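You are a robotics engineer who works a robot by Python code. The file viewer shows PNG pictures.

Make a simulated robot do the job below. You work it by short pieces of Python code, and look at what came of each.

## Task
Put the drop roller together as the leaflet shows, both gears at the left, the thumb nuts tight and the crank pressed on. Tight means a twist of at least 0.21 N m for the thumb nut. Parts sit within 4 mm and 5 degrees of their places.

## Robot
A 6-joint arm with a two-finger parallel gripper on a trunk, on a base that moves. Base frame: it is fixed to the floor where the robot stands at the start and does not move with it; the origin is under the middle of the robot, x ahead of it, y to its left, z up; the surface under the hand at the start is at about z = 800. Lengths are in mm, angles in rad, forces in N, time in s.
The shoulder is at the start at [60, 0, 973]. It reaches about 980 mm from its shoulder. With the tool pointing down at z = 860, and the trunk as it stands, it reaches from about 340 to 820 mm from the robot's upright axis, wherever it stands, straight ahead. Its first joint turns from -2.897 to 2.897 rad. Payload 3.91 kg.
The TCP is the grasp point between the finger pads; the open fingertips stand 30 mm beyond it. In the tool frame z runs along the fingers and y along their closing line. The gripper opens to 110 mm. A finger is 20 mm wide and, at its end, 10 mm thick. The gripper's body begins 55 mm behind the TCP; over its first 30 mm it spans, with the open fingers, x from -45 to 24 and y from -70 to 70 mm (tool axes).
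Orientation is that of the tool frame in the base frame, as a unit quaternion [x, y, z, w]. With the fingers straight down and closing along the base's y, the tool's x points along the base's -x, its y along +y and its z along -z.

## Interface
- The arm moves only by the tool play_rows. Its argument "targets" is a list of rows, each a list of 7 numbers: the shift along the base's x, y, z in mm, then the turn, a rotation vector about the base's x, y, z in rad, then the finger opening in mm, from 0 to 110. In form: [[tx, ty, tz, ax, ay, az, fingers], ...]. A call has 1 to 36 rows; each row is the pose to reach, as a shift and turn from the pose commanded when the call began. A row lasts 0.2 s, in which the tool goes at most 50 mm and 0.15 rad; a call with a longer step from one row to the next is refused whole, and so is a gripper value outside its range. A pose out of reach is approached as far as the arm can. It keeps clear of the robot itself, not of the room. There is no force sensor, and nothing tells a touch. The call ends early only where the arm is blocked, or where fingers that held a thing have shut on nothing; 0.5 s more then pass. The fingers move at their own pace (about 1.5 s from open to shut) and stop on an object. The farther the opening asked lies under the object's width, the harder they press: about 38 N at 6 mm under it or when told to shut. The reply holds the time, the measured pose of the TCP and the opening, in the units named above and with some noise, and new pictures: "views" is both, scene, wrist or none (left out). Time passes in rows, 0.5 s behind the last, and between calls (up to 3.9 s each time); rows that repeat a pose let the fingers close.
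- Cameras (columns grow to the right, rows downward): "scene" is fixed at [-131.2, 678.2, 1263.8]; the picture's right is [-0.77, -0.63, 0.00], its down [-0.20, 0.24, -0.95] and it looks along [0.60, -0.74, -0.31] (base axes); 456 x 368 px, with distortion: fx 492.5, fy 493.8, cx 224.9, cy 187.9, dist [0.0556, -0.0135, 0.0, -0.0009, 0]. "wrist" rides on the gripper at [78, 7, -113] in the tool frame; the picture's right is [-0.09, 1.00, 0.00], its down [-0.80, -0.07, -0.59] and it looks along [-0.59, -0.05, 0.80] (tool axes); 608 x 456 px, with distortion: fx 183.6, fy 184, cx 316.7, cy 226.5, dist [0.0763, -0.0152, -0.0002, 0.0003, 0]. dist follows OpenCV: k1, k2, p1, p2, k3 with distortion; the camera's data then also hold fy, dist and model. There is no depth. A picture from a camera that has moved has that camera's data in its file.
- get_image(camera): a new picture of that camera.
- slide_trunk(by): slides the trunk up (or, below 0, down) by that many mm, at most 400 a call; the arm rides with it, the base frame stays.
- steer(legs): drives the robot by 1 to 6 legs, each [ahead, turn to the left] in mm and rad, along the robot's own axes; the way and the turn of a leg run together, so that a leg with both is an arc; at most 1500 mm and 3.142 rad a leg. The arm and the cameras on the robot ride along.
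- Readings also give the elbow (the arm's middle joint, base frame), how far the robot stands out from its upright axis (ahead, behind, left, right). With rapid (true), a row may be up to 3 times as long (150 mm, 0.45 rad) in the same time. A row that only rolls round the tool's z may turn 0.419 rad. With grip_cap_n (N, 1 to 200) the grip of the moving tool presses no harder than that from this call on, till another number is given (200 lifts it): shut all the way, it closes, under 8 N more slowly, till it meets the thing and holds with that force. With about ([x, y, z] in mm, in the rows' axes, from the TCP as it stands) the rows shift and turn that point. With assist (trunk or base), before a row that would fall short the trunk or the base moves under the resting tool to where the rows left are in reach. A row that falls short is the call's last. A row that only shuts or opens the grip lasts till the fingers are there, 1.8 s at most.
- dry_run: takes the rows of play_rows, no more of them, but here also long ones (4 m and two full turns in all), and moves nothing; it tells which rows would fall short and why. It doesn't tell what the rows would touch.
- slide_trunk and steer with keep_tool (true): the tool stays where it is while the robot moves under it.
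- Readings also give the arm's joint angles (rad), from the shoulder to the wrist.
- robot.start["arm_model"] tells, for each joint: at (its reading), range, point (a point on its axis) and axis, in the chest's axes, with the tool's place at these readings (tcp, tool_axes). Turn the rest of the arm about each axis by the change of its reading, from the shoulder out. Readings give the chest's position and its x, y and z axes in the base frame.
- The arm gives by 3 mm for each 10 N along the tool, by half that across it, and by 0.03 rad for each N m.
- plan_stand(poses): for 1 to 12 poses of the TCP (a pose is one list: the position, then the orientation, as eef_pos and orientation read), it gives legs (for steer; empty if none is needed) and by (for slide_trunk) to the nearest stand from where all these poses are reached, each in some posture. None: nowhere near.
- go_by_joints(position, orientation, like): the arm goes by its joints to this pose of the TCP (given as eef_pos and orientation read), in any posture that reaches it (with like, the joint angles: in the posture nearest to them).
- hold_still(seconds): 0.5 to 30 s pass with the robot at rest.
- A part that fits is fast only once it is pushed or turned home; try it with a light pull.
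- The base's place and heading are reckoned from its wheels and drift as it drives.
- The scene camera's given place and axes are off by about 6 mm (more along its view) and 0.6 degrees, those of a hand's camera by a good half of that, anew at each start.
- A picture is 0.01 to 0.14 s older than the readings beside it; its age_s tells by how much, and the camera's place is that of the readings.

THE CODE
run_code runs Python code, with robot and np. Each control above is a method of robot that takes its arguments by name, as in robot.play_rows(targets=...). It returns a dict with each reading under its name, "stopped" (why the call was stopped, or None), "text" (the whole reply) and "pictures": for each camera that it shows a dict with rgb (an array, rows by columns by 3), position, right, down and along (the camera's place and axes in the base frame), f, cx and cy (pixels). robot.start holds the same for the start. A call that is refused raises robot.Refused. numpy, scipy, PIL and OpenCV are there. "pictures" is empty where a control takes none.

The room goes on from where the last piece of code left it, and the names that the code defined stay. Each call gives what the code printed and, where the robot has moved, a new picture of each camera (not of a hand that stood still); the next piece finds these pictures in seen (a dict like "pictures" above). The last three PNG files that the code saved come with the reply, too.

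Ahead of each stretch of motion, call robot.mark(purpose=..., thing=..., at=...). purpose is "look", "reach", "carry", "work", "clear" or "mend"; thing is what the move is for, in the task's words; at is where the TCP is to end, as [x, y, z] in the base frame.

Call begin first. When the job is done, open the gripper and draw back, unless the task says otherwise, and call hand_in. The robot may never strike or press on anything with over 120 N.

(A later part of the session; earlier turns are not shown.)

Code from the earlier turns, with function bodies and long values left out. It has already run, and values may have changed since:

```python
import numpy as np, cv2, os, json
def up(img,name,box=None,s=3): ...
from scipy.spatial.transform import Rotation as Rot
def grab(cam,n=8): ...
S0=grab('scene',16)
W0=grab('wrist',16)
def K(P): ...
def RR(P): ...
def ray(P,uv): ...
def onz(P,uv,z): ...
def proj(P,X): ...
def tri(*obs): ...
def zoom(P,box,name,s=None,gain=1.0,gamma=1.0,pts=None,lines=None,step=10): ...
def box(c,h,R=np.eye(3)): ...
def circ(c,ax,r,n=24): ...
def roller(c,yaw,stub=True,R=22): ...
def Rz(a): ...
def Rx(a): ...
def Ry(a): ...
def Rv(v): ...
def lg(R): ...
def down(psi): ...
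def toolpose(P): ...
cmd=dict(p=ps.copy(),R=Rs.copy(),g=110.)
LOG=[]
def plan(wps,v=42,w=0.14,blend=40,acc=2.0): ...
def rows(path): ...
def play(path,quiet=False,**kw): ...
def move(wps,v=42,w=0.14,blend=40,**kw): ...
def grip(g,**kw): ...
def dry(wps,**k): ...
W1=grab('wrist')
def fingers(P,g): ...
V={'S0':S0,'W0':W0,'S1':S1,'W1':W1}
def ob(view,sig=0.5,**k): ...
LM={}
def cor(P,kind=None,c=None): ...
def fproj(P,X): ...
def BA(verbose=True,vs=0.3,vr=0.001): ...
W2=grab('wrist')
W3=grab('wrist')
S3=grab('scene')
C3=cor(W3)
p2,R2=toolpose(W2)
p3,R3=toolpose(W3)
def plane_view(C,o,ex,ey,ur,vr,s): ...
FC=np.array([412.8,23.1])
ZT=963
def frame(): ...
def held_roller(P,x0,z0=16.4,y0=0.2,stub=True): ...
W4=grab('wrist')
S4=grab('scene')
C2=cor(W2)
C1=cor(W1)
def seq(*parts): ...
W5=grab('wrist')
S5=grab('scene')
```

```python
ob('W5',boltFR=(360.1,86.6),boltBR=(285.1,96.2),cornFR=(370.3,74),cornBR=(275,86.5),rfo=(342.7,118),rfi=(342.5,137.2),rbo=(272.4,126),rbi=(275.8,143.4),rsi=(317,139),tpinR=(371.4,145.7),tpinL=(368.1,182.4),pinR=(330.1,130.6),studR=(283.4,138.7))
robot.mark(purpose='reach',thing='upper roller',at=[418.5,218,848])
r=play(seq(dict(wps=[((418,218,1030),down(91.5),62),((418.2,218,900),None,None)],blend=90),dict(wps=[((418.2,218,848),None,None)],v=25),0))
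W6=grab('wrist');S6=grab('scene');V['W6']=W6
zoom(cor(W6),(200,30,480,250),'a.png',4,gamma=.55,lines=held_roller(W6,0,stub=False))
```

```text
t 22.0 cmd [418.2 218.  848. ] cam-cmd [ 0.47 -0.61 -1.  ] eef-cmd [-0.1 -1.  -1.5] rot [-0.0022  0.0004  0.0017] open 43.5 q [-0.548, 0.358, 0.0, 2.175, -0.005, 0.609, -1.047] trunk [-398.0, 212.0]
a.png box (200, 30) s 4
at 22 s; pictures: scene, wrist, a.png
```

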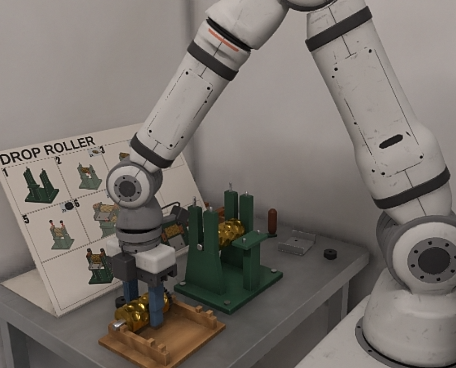

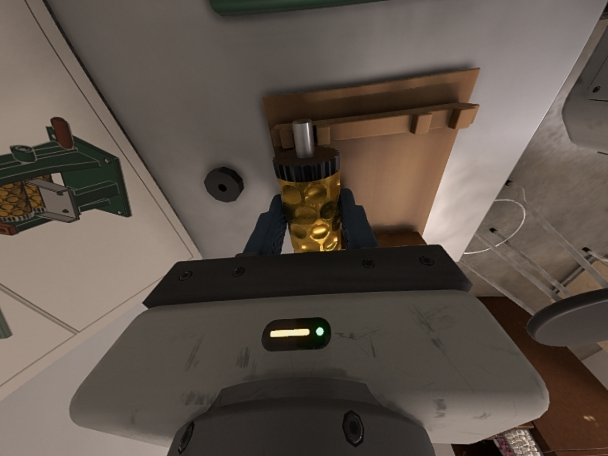

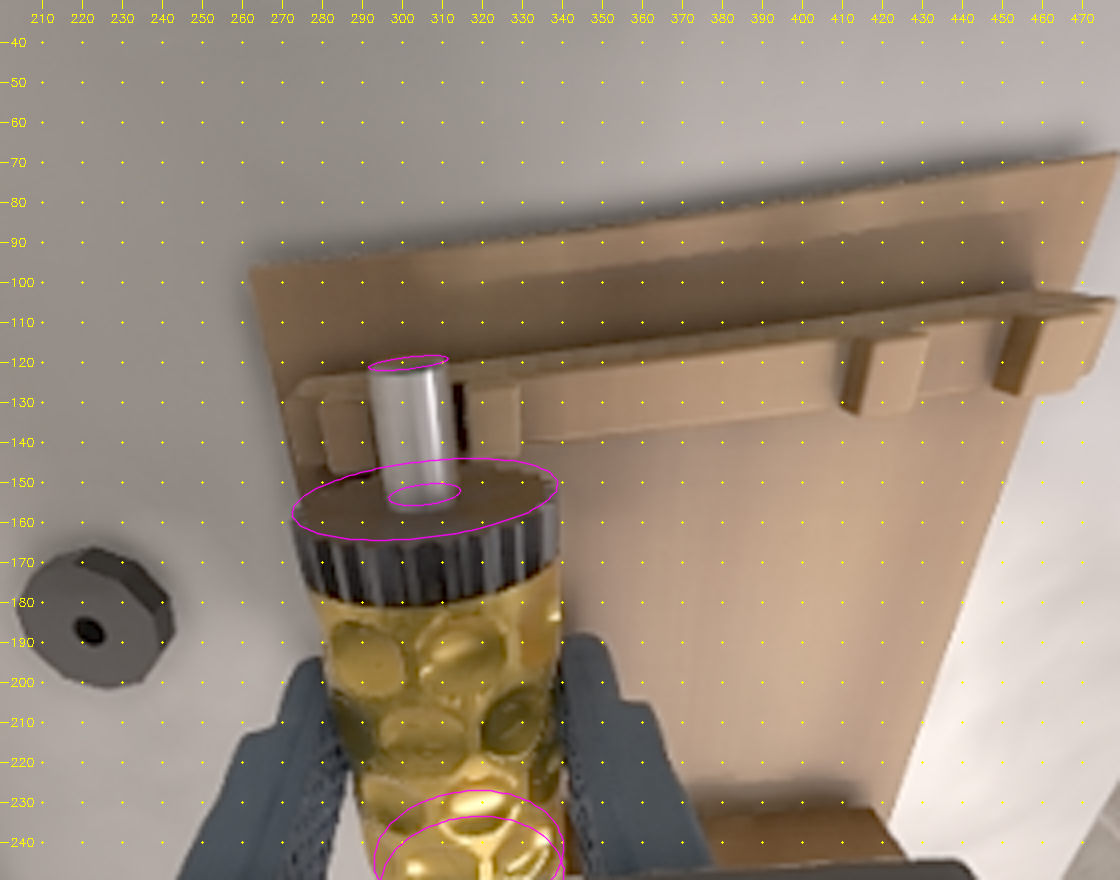

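```python
ob('W6',nut1=(221.8,187),cradleFR=(479.5,67.2),cradleBR=(261.6,96.2))
robot.mark(purpose='carry',thing='upper roller',at=[412.8,24,950])
wp=[((418.2,218,900),None,None),((416,205,1000),down(60),None),((413,130,1045),down(0),None),((412.8,23.9,1045),down(-80),None),((412.8,23.9,1010),down(-90),None)]
r=move(wp,blend=60)
W7=grab('wrist');S7=grab('scene');V['W7']=W7
zoom(cor(W7),(215,68,385,208),'a.png',7,gamma=.55,lines=frame()+held_roller(W7,-1.2,14.3,-0.2,False))
zoom(cor(W7),(215,68,385,208),'b.png',7,gamma=.55)
```

```text
t 27.7 cmd [ 412.8   23.9 1010. ] cam-cmd [-0.03  1.63  0.87] eef-cmd [ 0.  -0.4  0.2] rot [-0.0053 -0.0012  0.0015] open 43.5 q [-0.07, -0.052, 0.0, 2.166, -0.005, 1.028, 1.644] trunk [-398.0, 212.0]
a.png box (215, 68) s 7
b.png box (215, 68) s 7
at 28 s; pictures: scene, wrist, a.png, b.png
```

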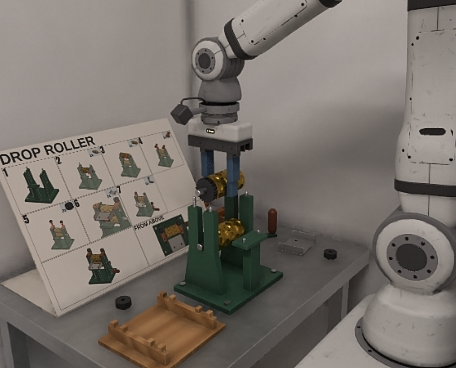

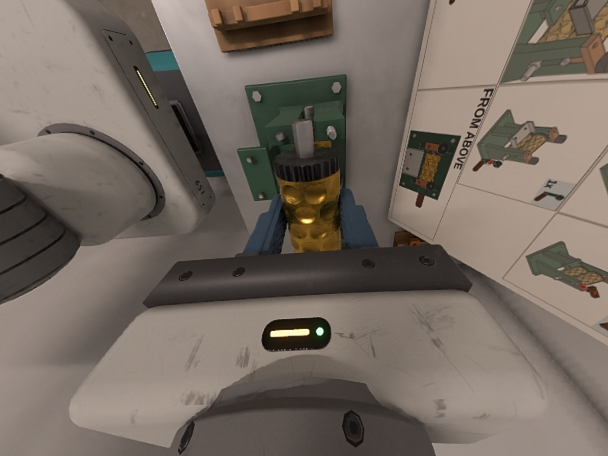

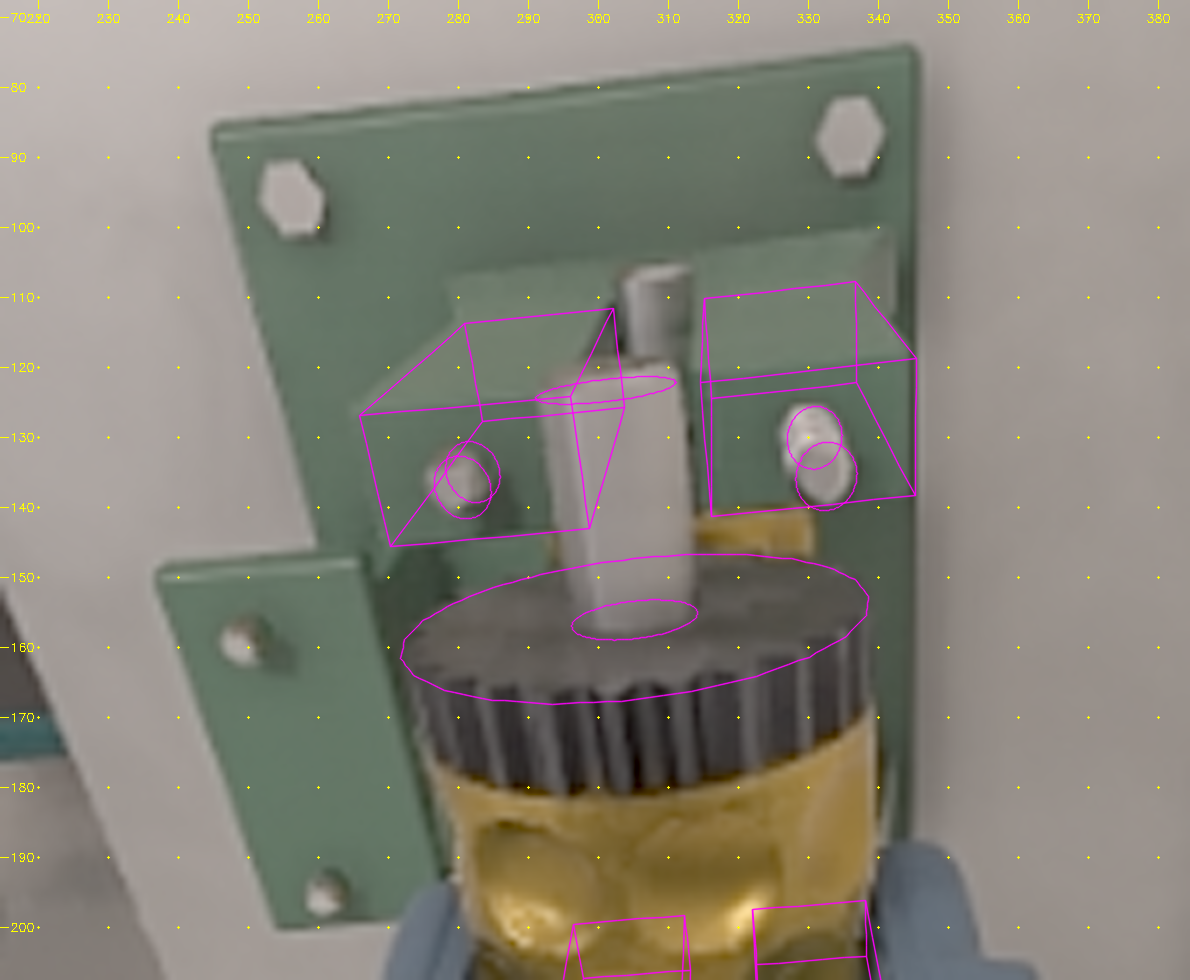

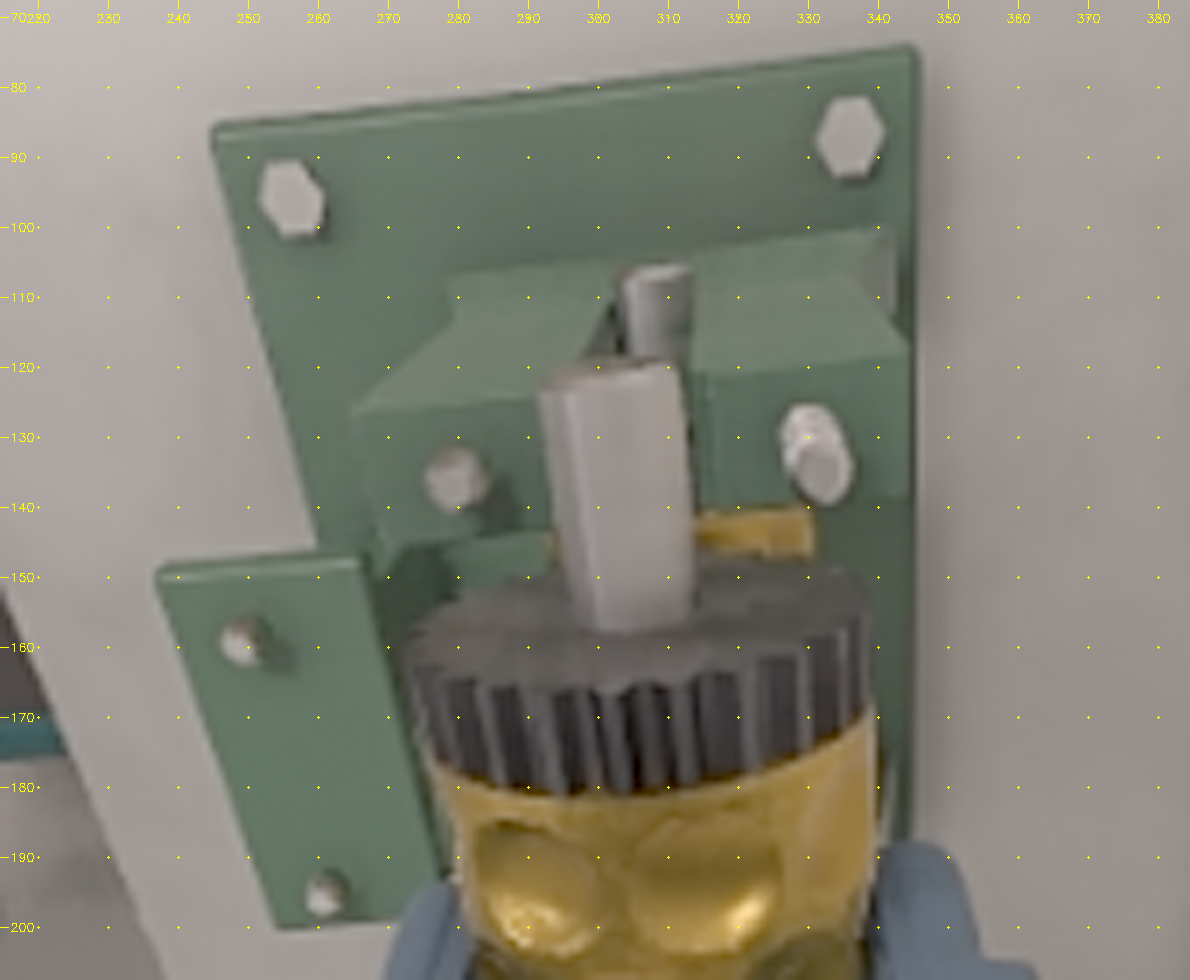

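```python
ob('W7',boltFL=(256.2,95.7),boltBL=(336,87.1),cornFL=(244.5,86.3),cornBL=(346,75),lfo=(264.9,126),lfi=(269.7,145.3),pinL=(279.4,136.6),studL=(332.3,134.8),tpinL=(248.7,159.8),tpinR=(260.6,195.8))
ob('S0',boltBL=(182.3,282.7))
BA(False)
print({k:LM[k].round(1).tolist() for k in['rfo','rfi','rbo','rsi','lfo','lfi','studR','studL','pinR','pinL','stubend','nut1','tpinL','tpinR','cradleFL','cradleFR']})
C7=cor(W7);p7,R7=toolpose(W7);za=p7[2]-14.3
for k,uv in dict(face=(305.3,155.3),end=(301.5,120.3),shL=(294,141),shR=(313,139)).items(): print(k,onz(C7,uv,za).round(1))
for k,uv in dict(slotB_out=(314,120.7),slotB_in=(315.7,140.7),lfi=(269.7,145.3)).items(): print(k,onz(C7,uv,963).round(1))
print('lower shaft end',onz(C7,(308,106),892.5))
print(np.mean([r['tR'].T@(r['tp']-r['eef_pos']) for r in LOG],0),np.std([r['tR'].T@(r['tp']-r['eef_pos']) for r in LOG],0))
print(np.mean([r['tR'].T@(r['tp']-r['cp']) for r in LOG],0),np.std([r['tR'].T@(r['tp']-r['cp']) for r in LOG],0))
print(np.mean([lg(Rot.from_quat(r['orientation']).as_matrix().T@r['tR']) for r in LOG],0))
```

```text
W [ 3.585e+00 -6.331e-01  6.228e-01  5.400e-03  1.700e-03 -2.800e-03] +- [0.3064 0.3589 0.5717 0.0015 0.0016 0.0014] 
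S [-5.7126e+00 -3.8517e+00 -2.1360e+00  4.1000e-03 -6.7000e-03 -1.5200e-02] fg [-0.46  0.67  0.01] cost 31.8 151
{'rfo': [382.9, -35.3, 963.7], 'rfi': [382.6, -22.0, 963.2], 'rbo': [442.2, -35.2, 962.9], 'rsi': [405.3, -22.0, 962.9], 'lfo': [382.9, 81.9, 963.5], 'lfi': [382.9, 68.6, 963.0], 'studR': [431.4, -29.0, 981.9], 'studL': [432.1, 75.5, 981.5], 'pinR': [393.6, -28.8, 970.4], 'pinL': [393.6, 75.5, 970.4], 'stubend': [335.1, 300.1, 832.8], 'nut1': [492.9, 201.4, 814.6], 'tpinL': [344.4, 45.5, 914.5], 'tpinR': [344.6, 1.5, 914.5], 'cradleFL': [306.8, 290.5, 804.5], 'cradleFR': [310.5, 140.5, 804.3]}
face [412.8  68.2 996.6]
end [413.1  87.6 996.6]
shL [406.8  77.2 996.6]
shR [418.8  77.3 996.6]
slotB_out [419.6  82.3 963. ]
slotB_in [419.6  68.8 963. ]
lfi [382.5  68.6 963. ]
lower shaft end [413.05027062  86.0607666  892.5       ]
[ 0.64087969 -0.09599375  0.08583755] [1.14004911 0.49490364 0.93622659]
[1.01169932 0.13230852 0.01085377] [0.65588594 0.71855104 0.79992662]
[-0.00089498 -0.00146242 -0.00065563]
at 28 s; pictures: none, as the robot has not moved
```

```python
FC=np.array([412.6,23.3])
r=move([((412.5,22.3,998),None,None),((412.4,22.3,951),None,None)],v=10,blend=6)
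W8=grab('wrist');S8=grab('scene');V['W8']=W8
zoom(cor(W8),(215,68,385,208),'a.png',7,gamma=.55,lines=frame()+held_roller(W8,-0.8,14.3,-0.,False))
zoom(cor(S8),(175,175,275,285),'b.png',9,gamma=.6)
```

```text
t 29.6 cmd [412.4  22.3 951. ] cam-cmd [1.2  1.65 1.79] eef-cmd [1.  0.5 1.3] rot [-0.0014  0.0006  0.0032] open 43.5 q [-0.065, 0.03, 0.0, 2.257, -0.002, 0.857, 1.635] trunk [-398.0, 212.0]
a.png box (215, 68) s 7
b.png box (175, 175) s 9
at 30 s; pictures: scene, wrist, a.png, b.png
```

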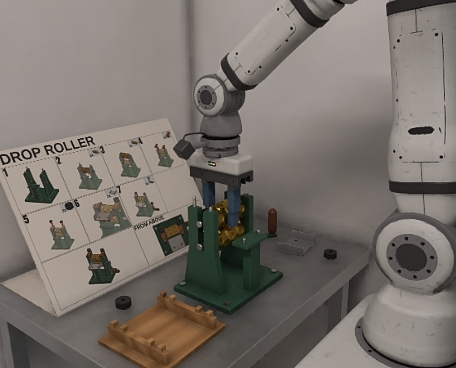

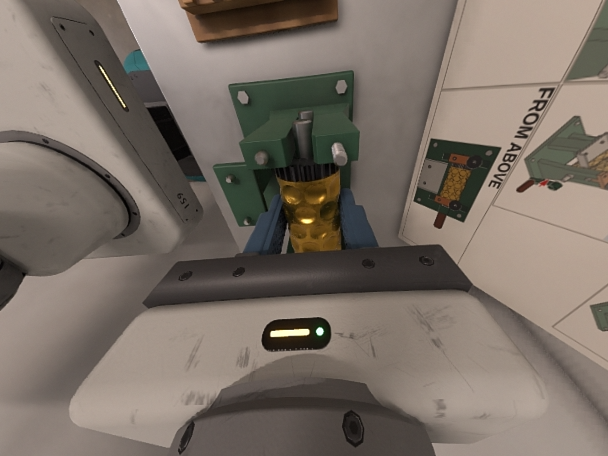

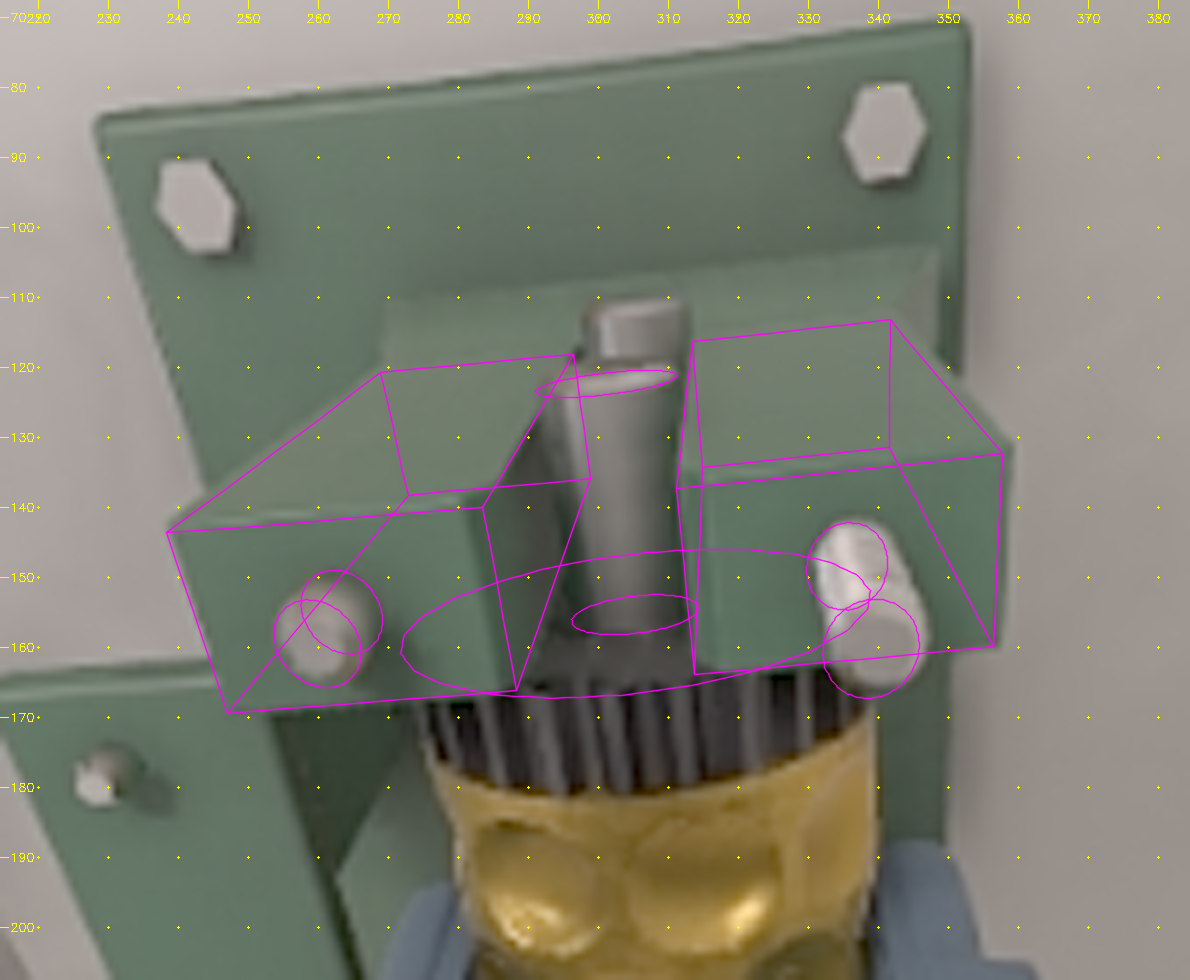

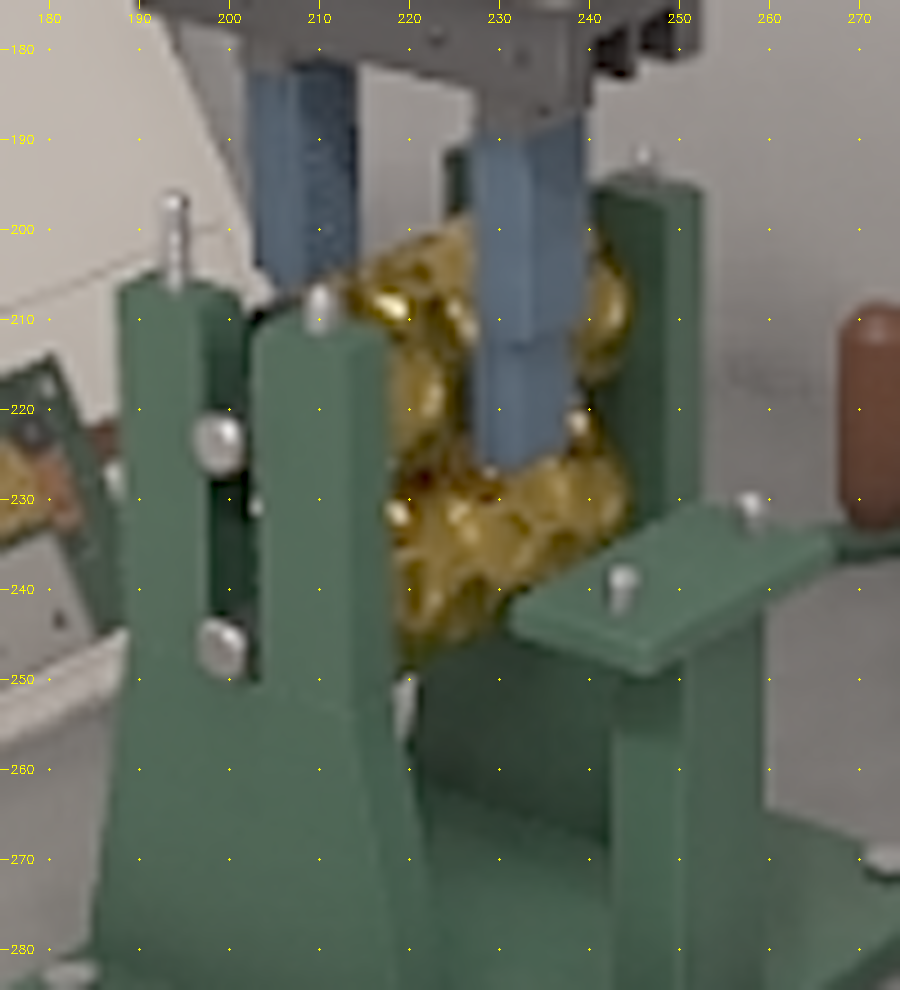

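```python
ob('W8',boltFL=(242.7,97),boltBL=(341,86.4),cornFL=(228,85.5),cornBL=(353.3,71.5),lfo=(238.3,143),lfi=(247,169),pinL=(259.3,159.3),studL=(340.2,159.8),tpinL=(228.2,179.8))
BA(False)
C0=cor(W0);CS=cor(S0)
print('cap2 corner',tri((CS,(208.5,202.5)),(C0,(290.6,231))))
for k,uv,z in [('cap1a',(289.4,215.8),835),('cap1b',(303.1,214.1),835),('cap2a',(294.5,233.8),835),('cap2b',(307.3,232.4),835),('wall',(255,173),800),('wall',(276,243),800),('leaflet',(319.5,190.5),803)]: print(k,onz(C0,uv,z).round(1))
robot.mark(purpose='clear',thing='upper roller',at=[412.4,22,1020])
r=play(seq([((412.0,22.3,950),None,None)],58,[((412.4,22,1020),None,None)]))
robot.mark(purpose='reach',thing='cap',at=[600,-197,860])
r=move([((420,10,1040),down(-82),None),((560,-190,1020),down(-10),76),((585,-198,945),down(3),76)],blend=60)
W9=grab('wrist');S9=grab('scene');V['W9']=W9
zoom(cor(W9),(230,110,430,260),'a.png',6,gamma=.6)
zoom(cor(S9),(175,175,275,285),'b.png',9,gamma=.6)
```

```text
W [ 3.5766e+00 -6.5460e-01  7.0230e-01  5.5000e-03  1.6000e-03 -2.6000e-03] +- [0.2917 0.3549 0.555  0.0015 0.0015 0.0013] 
S [-5.3726e+00 -3.8241e+00 -2.2099e+00  4.0000e-03 -6.3000e-03 -1.5400e-02] fg [-0.47  0.65  0.01] cost 33.2 169
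cap2 corner (array([ 655.1, -222.3,  835.3]), [0.4, 0.4])
cap1a [ 602.4 -216.4  835. ]
cap1b [ 600.4 -178.4  835. ]
cap2a [ 666.2 -213.   835. ]
cap2b [ 664.5 -174.8  835. ]
wall [ 490.5 -286.9  800. ]
wall [ 727.  -288.2  800. ]
leaflet [ 550.6 -129.1  803. ]
t 32.0 cmd [ 412.4   22.  1020. ] cam-cmd [-0.15  2.04  0.71] eef-cmd [-1.  -0.6  1.4] rot [-0.0016  0.0017  0.0016] open 57.5 q [-0.063, -0.065, 0.0, 2.15, -0.002, 1.059, 1.634] trunk [-398.0, 212.0]
t 35.4 cmd [ 585. -198.  945.] cam-cmd [0.9  1.55 0.1 ] eef-cmd [-0.1  0.3 -0.8] rot [0.0004 0.0022 0.0003] open 76.5 q [0.36, 0.497, 0.0, 1.609, -0.002, 1.037, -0.408] trunk [-398.0, 212.0]
a.png box (230, 110) s 6
b.png box (175, 175) s 9
at 35 s; pictures: scene, wrist, a.png, b.png
```

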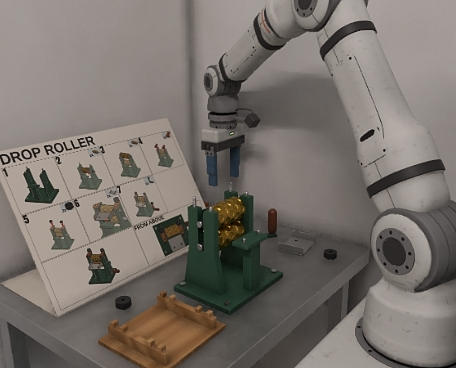

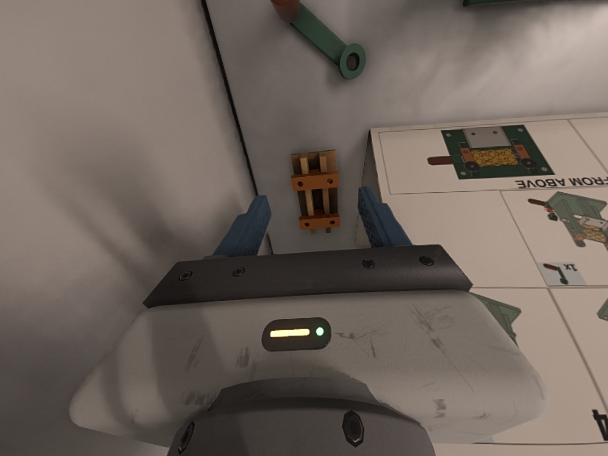

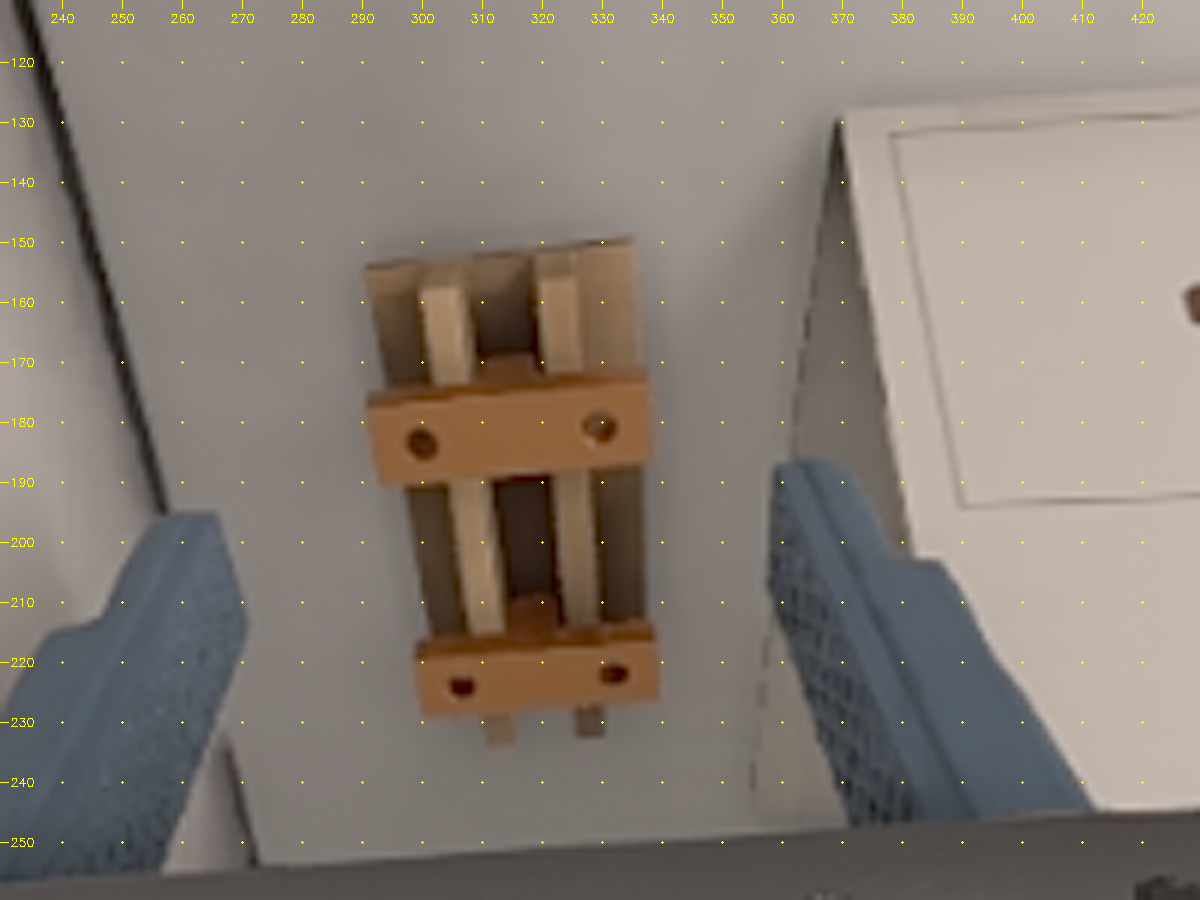

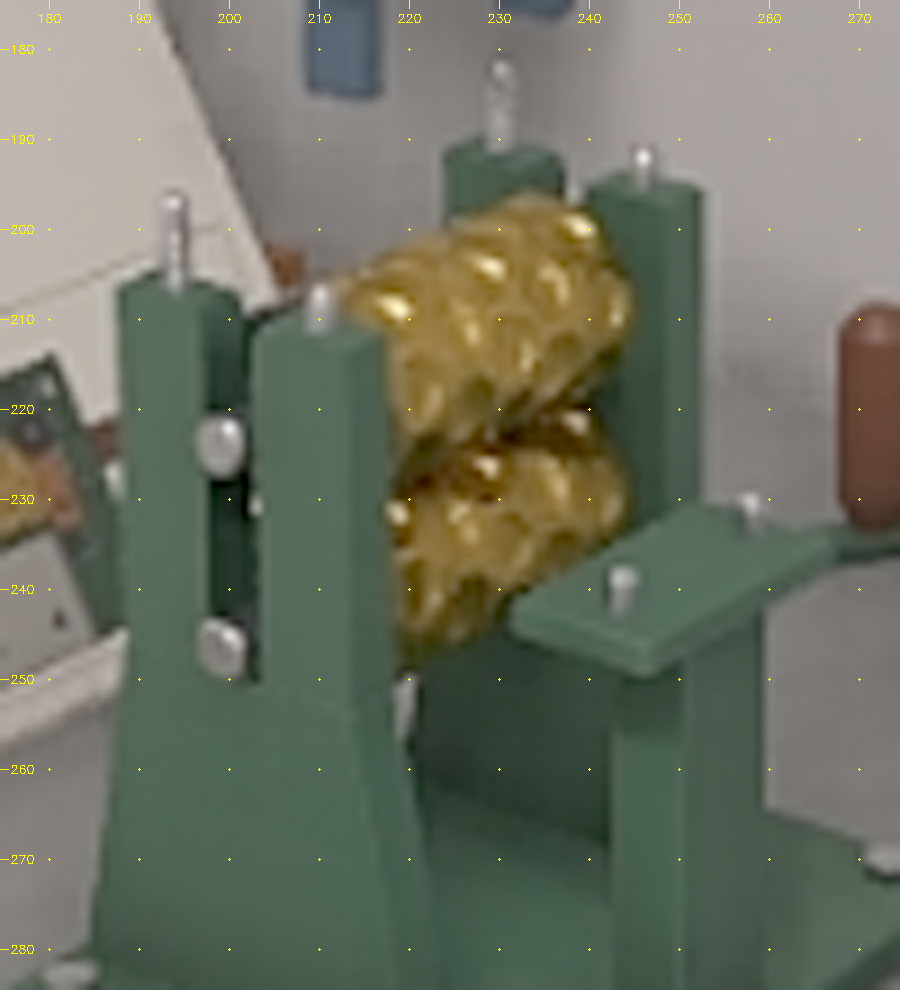

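```python
ob('W9',cap1a=(300,183.5),cap1b=(329.6,180.8),cap2a=(306.6,224),cap2b=(331.9,221.9),leafBR=(369.8,128),cap2c=(298.7,219))
ob('W0',cap1a=(289.4,215.8),cap1b=(303.1,214.1),cap2a=(294.5,233.8),cap2b=(307.3,232.4),leafBR=(319.5,190.5),cap2c=(290.6,231.5))
ob('S0',cap2c=(208.5,202.5))
BA(False)
print({k:LM[k].round(1).tolist() for k in['cap1a','cap1b','cap2a','cap2b','cap2c','leafBR']})
C9=cor(W9);C0=cor(W0);CS=cor(S0)
zc=np.mean([LM[k][2] for k in['cap1a','cap1b','cap2a','cap2b','cap2c']]);print(zc)
for k,uv in dict(a=(290.8,177.5),b=(337.8,173.3),c=(338.4,186.8),d=(293.5,190.7),e=(298.7,219),f=(339.2,216),g=(339.5,225.8),h=(300.3,229)).items(): print(k,onz(C9,uv,zc).round(1))
def onplane(P,uv,p0,n):
    o,d=ray(P,uv);return o+d*((np.array(p0)-o)@n)/(d@n)
n=np.array([-.866,0,.5])
print('leaflet edge',[onplane(C9,u,LM['leafBR'],n).round(1) for u in[(369.8,128),(376,168),(381.5,200)]], onplane(CS,(166.8,117.5),LM['leafBR'],n))
print('wall',[onz(C9,u,800).round(1) for u in[(234,115),(257,194),(271.5,252)]])
# hand width from the scene view S3
p3,R3=toolpose(W3);CS3=cor(S3)
for uv in [(189.5,143),(238,150.5)]: print(R3.T@(onplane(CS3,uv,p3+R3@[-24,0,0],R3[:,0])-p3))
for uv in [(198.5,145),(210.5,148)]: print('box',R3.T@(onplane(CS3,uv,p3+R3@[-45,0,0],R3[:,0])-p3))
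p9,R9=toolpose(W9)
for uv in [(177,261),(441,244),(143,305),(476,290)]: print('w',R9.T@(onplane(C9,uv,p9+R9@[24,0,0],R9[:,0])-p9))
wc=p3-205*R3[:,2]
zoom(CS3,(170,10,290,200),'a.png',5,gamma=.7,lines=[circ(wc+[0,s,0],(0,1,0),35) for s in(-45,45)]+box(p3+R3@[78,7,-125],(22,22,25),R3))
zoom(C9,(280,140,350,240),'b.png',10,gamma=.6)
zoom(C9,(260,0,380,90),'c.png',10,gamma=.6)
```

```text
W [ 3.4445e+00 -7.2290e-01  6.7970e-01  5.9000e-03  8.0000e-04 -1.8000e-03] +- [0.2829 0.3514 0.5512 0.0014 0.0015 0.0013] 
S [-3.9910e+00 -2.9187e+00 -2.2654e+00  2.9000e-03 -4.7000e-03 -1.5600e-02] fg [-0.47  0.65  0.  ] cost 35.1 177
{'cap1a': [604.4, -215.4, 833.4], 'cap1b': [601.9, -177.4, 834.0], 'cap2a': [664.4, -210.9, 839.2], 'cap2b': [664.2, -173.8, 836.3], 'cap2c': [657.1, -222.0, 836.0], 'leafBR': [550.7, -127.9, 804.4]}
835.7941307557636
a [ 595.5 -225.5  835.8]
b [ 592.4 -167.2  835.8]
c [ 610.1 -165.9  835.8]
d [ 613.3 -224.2  835.8]
e [ 658.  -221.9  835.8]
f [ 655.  -163.2  835.8]
g [ 672.6 -162.1  835.8]
h [ 676.3 -221.2  835.8]
leaflet edge [array([ 551. , -127.7,  804.9]), array([ 580.7, -128.2,  856.4]), array([ 600.8, -128.2,  891.1])] [ 700.76695412 -131.78482185 1064.34945103]
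wall [array([ 533. , -287.9,  800. ]), array([ 634., -286.,  800.]), array([ 757.1, -286.9,  800. ])]
[-24.         -54.6873829  -55.76943677]
[-24.          55.22189852 -57.16840824]
box [-45.         -14.12070211 -61.47871268]
box [-45.          12.86859557 -59.86338429]
w [ 24.         -52.67730594 -56.45686413]
w [ 24.          54.17405128 -56.75589161]
w [ 24.         -51.62486339 -75.68566669]
w [ 24.          53.34674107 -76.79576215]
a.png box (170, 10) s 5
b.png box (280, 140) s 10
c.png box (260, 0) s 10
at 35 s; pictures: a.png, b.png, c.png
```

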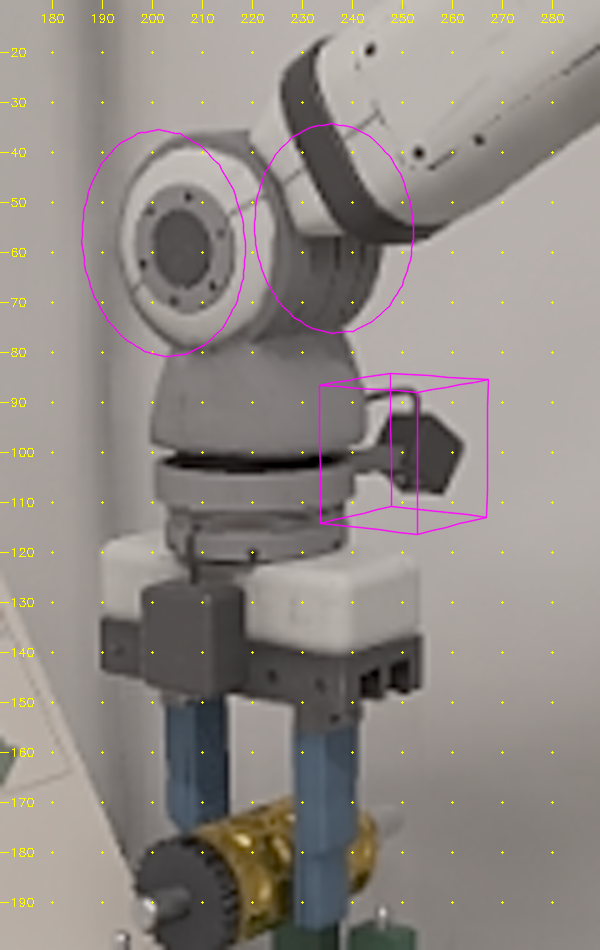

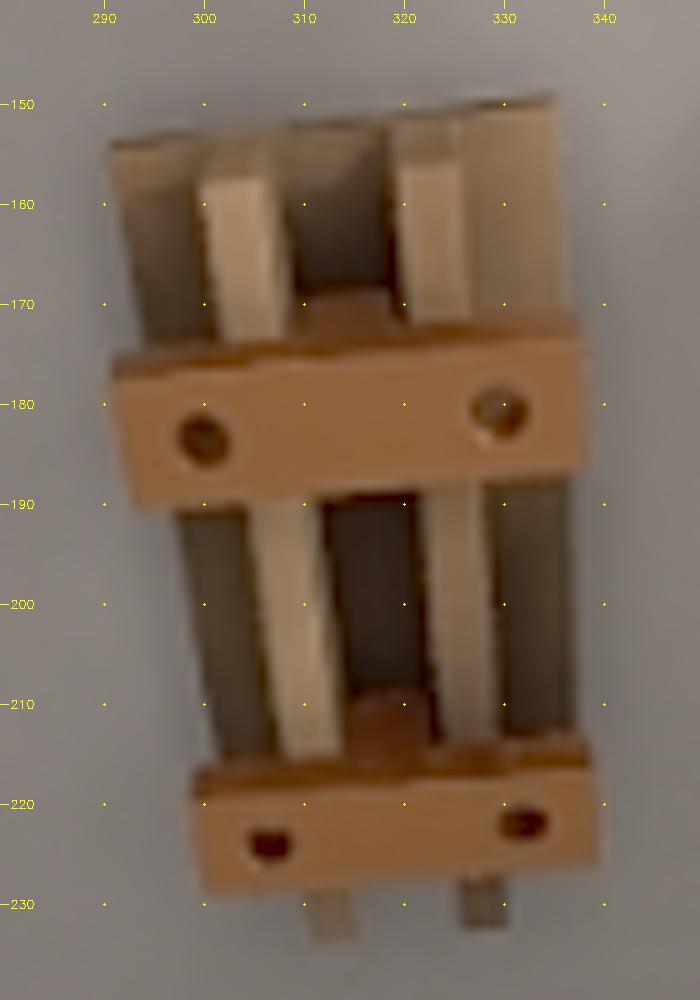

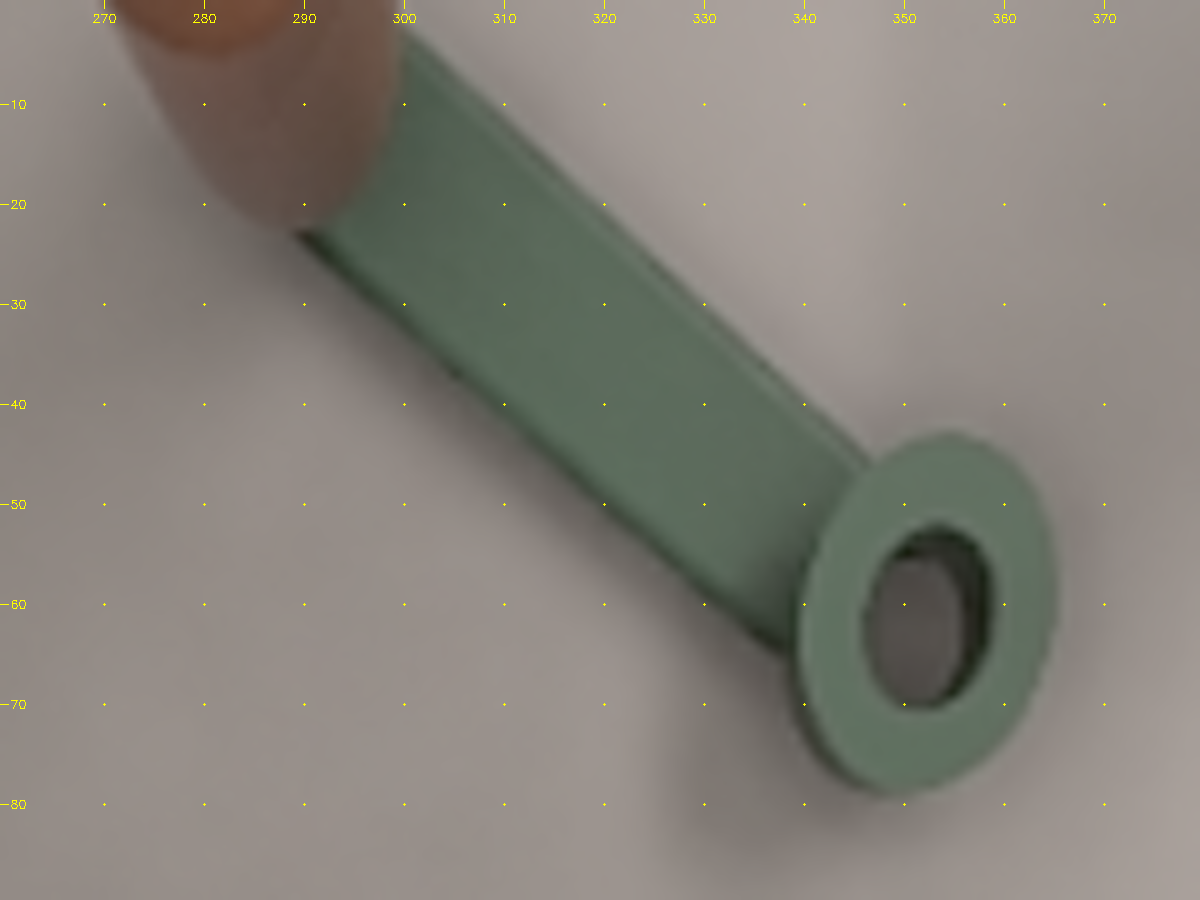

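```python
r=move([((602.8,-196.3,900),down(3.2),72),((602.8,-196.3,859),None,70)],v=20,blend=25)
W10=grab('wrist');V['W10']=W10
zoom(cor(W10),(250,150,380,260),'a.png',9,gamma=.6,pts=[LM[k] for k in['cap1a','cap1b','cap2a','cap2b']])
```

```text
t 37.1 cmd [ 602.8 -196.3  859. ] cam-cmd [-0.02  0.49  2.2 ] eef-cmd [-0.3 -0.1  2. ] rot [0.0007 0.0061 0.0045] open 70.4 q [0.346, 0.637, 0.0, 1.625, -0.002, 0.885, -0.403] trunk [-398.0, 212.0]
a.png box (250, 150) s 9
at 37 s; pictures: scene, wrist, a.png
```

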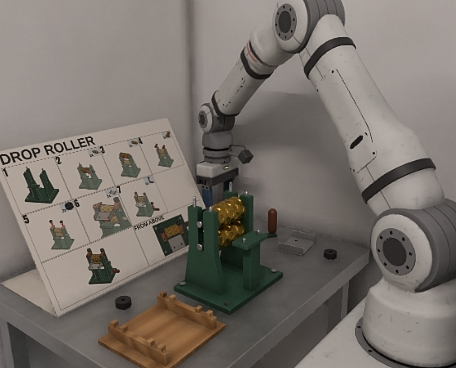

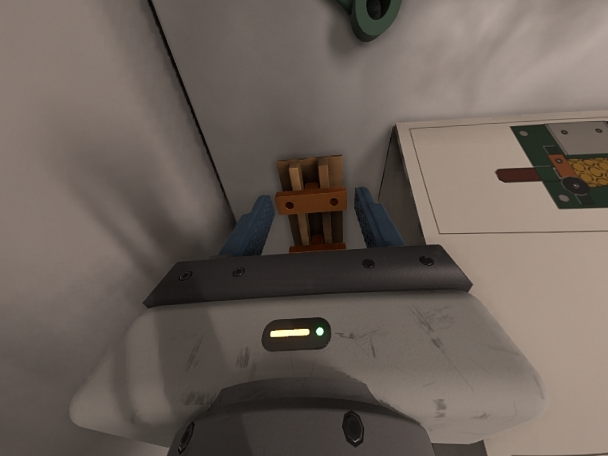

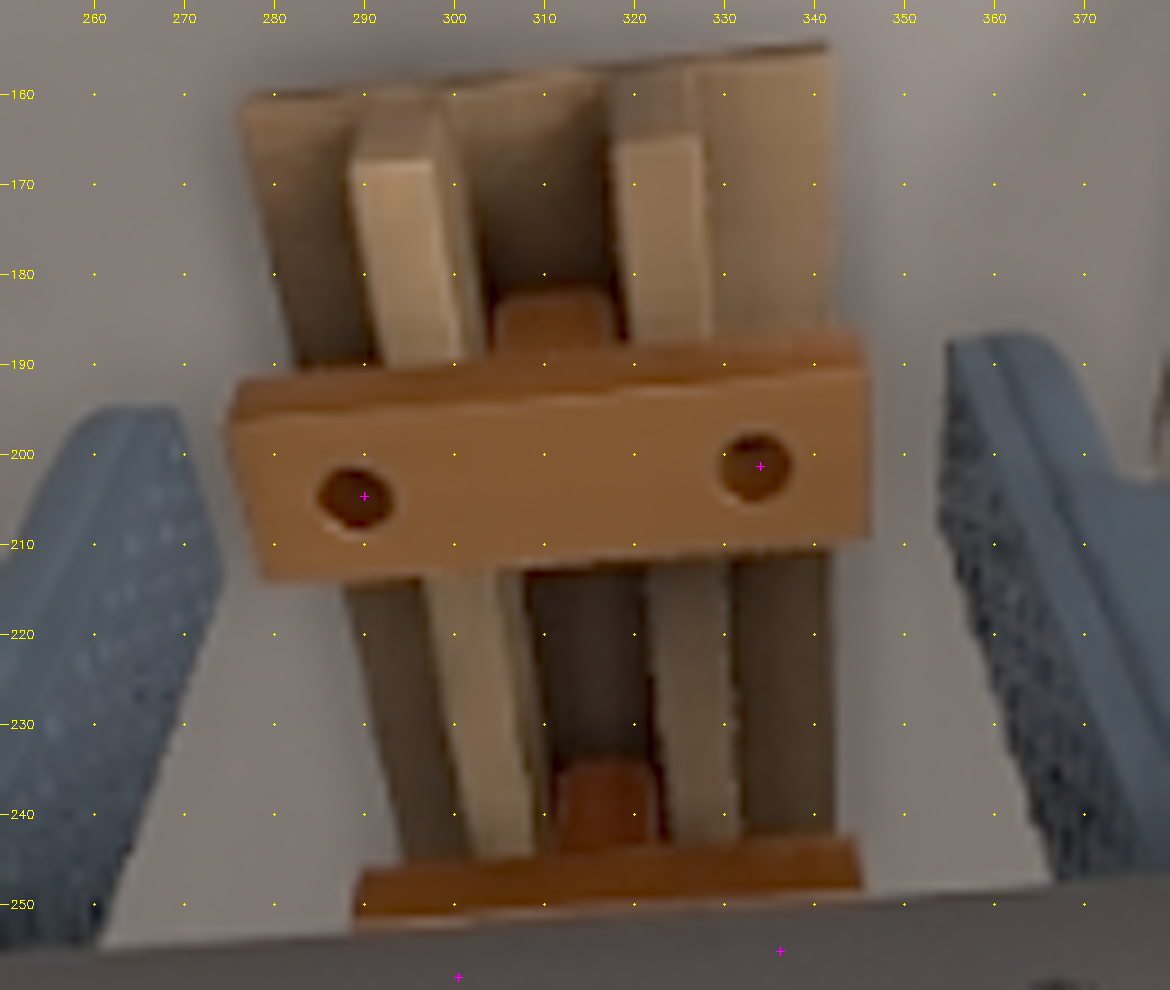

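```python
ob('W10',cap1a=(289.2,204.8),cap1b=(333.6,201.4),leafBR=(395,123),sbA=(276.3,161.5),sbB=(341.8,155.3))
ob('W9',sbA=(290.2,154.6),sbB=(335.2,149.8),cap1b=(329.5,180.6))
BA(False)
print({k:LM[k].round(1).tolist() for k in['cap1a','cap1b','cap2a','cap2b','cap2c','leafBR','sbA','sbB']})
C=cor(W10);p,R=toolpose(W10);print(p)
for z in(833,834,835,836):
    a=onz(C,(289.2,204.8),z);b=onz(C,(333.6,201.4),z);print(z,a.round(1),b.round(1),np.linalg.norm(a-b),(R.T@((a+b)/2-p)).round(1),np.degrees(np.arctan2(a[0]-b[0],b[1]-a[1])))
e=onz(C,(310,193.3),834.5);print(e,onplane(C,(310,188.8),e,np.array([1,.05,0])),'tongue',onplane(C,(311,181.3),e+[2.5,0,0],np.array([1,.05,0])))
e=onz(C,(317,250.2),834.5);print(e,onplane(C,(317,244.2),e,np.array([1,.05,0])),'tongue',onplane(C,(317,234),e+[2.5,0,0],np.array([1,.05,0])))
print('hole dia',np.linalg.norm(onz(C,(329.4,201.7),834.5)-onz(C,(337.8,201.1),834.5)))
```

```text
W [ 3.5088e+00 -7.0910e-01  6.4980e-01  5.9000e-03  1.2000e-03 -1.9000e-03] +- [0.2739 0.3459 0.5462 0.0014 0.0014 0.0012] 
S [-4.1236e+00 -3.0408e+00 -2.3569e+00  3.0000e-03 -4.8000e-03 -1.5500e-02] fg [-0.46  0.66  0.  ] cost 35.7 185
{'cap1a': [603.8, -215.6, 834.7], 'cap1b': [601.3, -177.7, 835.1], 'cap2a': [664.8, -211.2, 838.6], 'cap2b': [664.5, -173.9, 835.9], 'cap2c': [657.2, -222.2, 835.9], 'leafBR': [550.9, -128.0, 802.9], 'sbA': [577.8, -228.4, 800.5], 'sbB': [574.6, -168.3, 798.7]}
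[ 602.78423423 -195.80669534  861.19883252]
833 [ 604.7 -216.2  833. ] [ 602.5 -177.7  833. ] 38.636053753261514 [-0.9 -1.2 28.2] 3.201878496828635
834 [ 604.1 -216.   834. ] [ 602.  -177.7  834. ] 38.36038934404771 [-0.4 -1.1 27.2] 3.2018784968286567
835 [ 603.6 -215.9  835. ] [ 601.4 -177.8  835. ] 38.0847249348339 [ 0.2 -1.  26.2] 3.2018784968286784
836 [ 603.  -215.7  836. ] [ 600.9 -177.9  836. ] 37.80906052562009 [ 0.7 -1.  25.2] 3.2018784968285283
[ 593.57445326 -197.46249161  834.5       ] [ 593.58700382 -197.71350276  825.87356818] tongue [ 596.07724694 -197.51836509  803.8088103 ]
[ 658.22763723 -193.61682758  834.5       ] [ 658.22705982 -193.6052793   825.27604544] tongue [ 660.72956556 -193.65539409  804.68012287]
hole dia 7.130777927281694
at 37 s; pictures: none, as the robot has not moved
```

```python
r=play(seq([((602.7,-197.2,856.3),None,None)],0))
print(r['opening'])
W11=grab('wrist',4)
if 55<r['opening']<61:
    robot.mark(purpose='carry',thing='cap',at=[412.6,-29,995])
    r=play(seq(dict(wps=[((602.7,-197.2,915),None,None),((565,-190,1020),down(10),None),((412.6,-29,1065),down(85),None),((412.6,-29,1023),down(90),None)],blend=35)))
    W12=grab('wrist');S12=grab('scene');V['W12']=W12
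    zoom(cor(W11),(250,150,380,260),'a.png',6,gamma=.6)
    zoom(cor(W12),(250,140,380,250),'b.png',9,gamma=.6)
    zoom(cor(S12),(200,140,275,215),'c.png',12,gamma=.6)
```

```text
t 38.4 cmd [ 602.7 -197.2  856.3] cam-cmd [-0.62  0.14 -1.03] eef-cmd [-0.1 -0.6  0.9] rot [-0.0008  0.0052  0.0047] open 59.6 q [0.349, 0.644, 0.0, 1.625, -0.003, 0.878, -0.405] trunk [-398.0, 212.0]
59.6
t 42.3 cmd [ 412.6  -29.  1023. ] cam-cmd [ 2.9  -0.18  1.19] eef-cmd [ 1.8 -1.4  1.2] rot [-0.0022  0.0019 -0.0003] open 59.6 q [0.08, -0.061, 0.0, 2.136, -0.003, 1.068, -1.648] trunk [-398.0, 212.0]
a.png box (250, 150) s 6
b.png box (250, 140) s 9
c.png box (200, 140) s 12
at 42 s; pictures: scene, wrist, a.png, b.png, c.png
```

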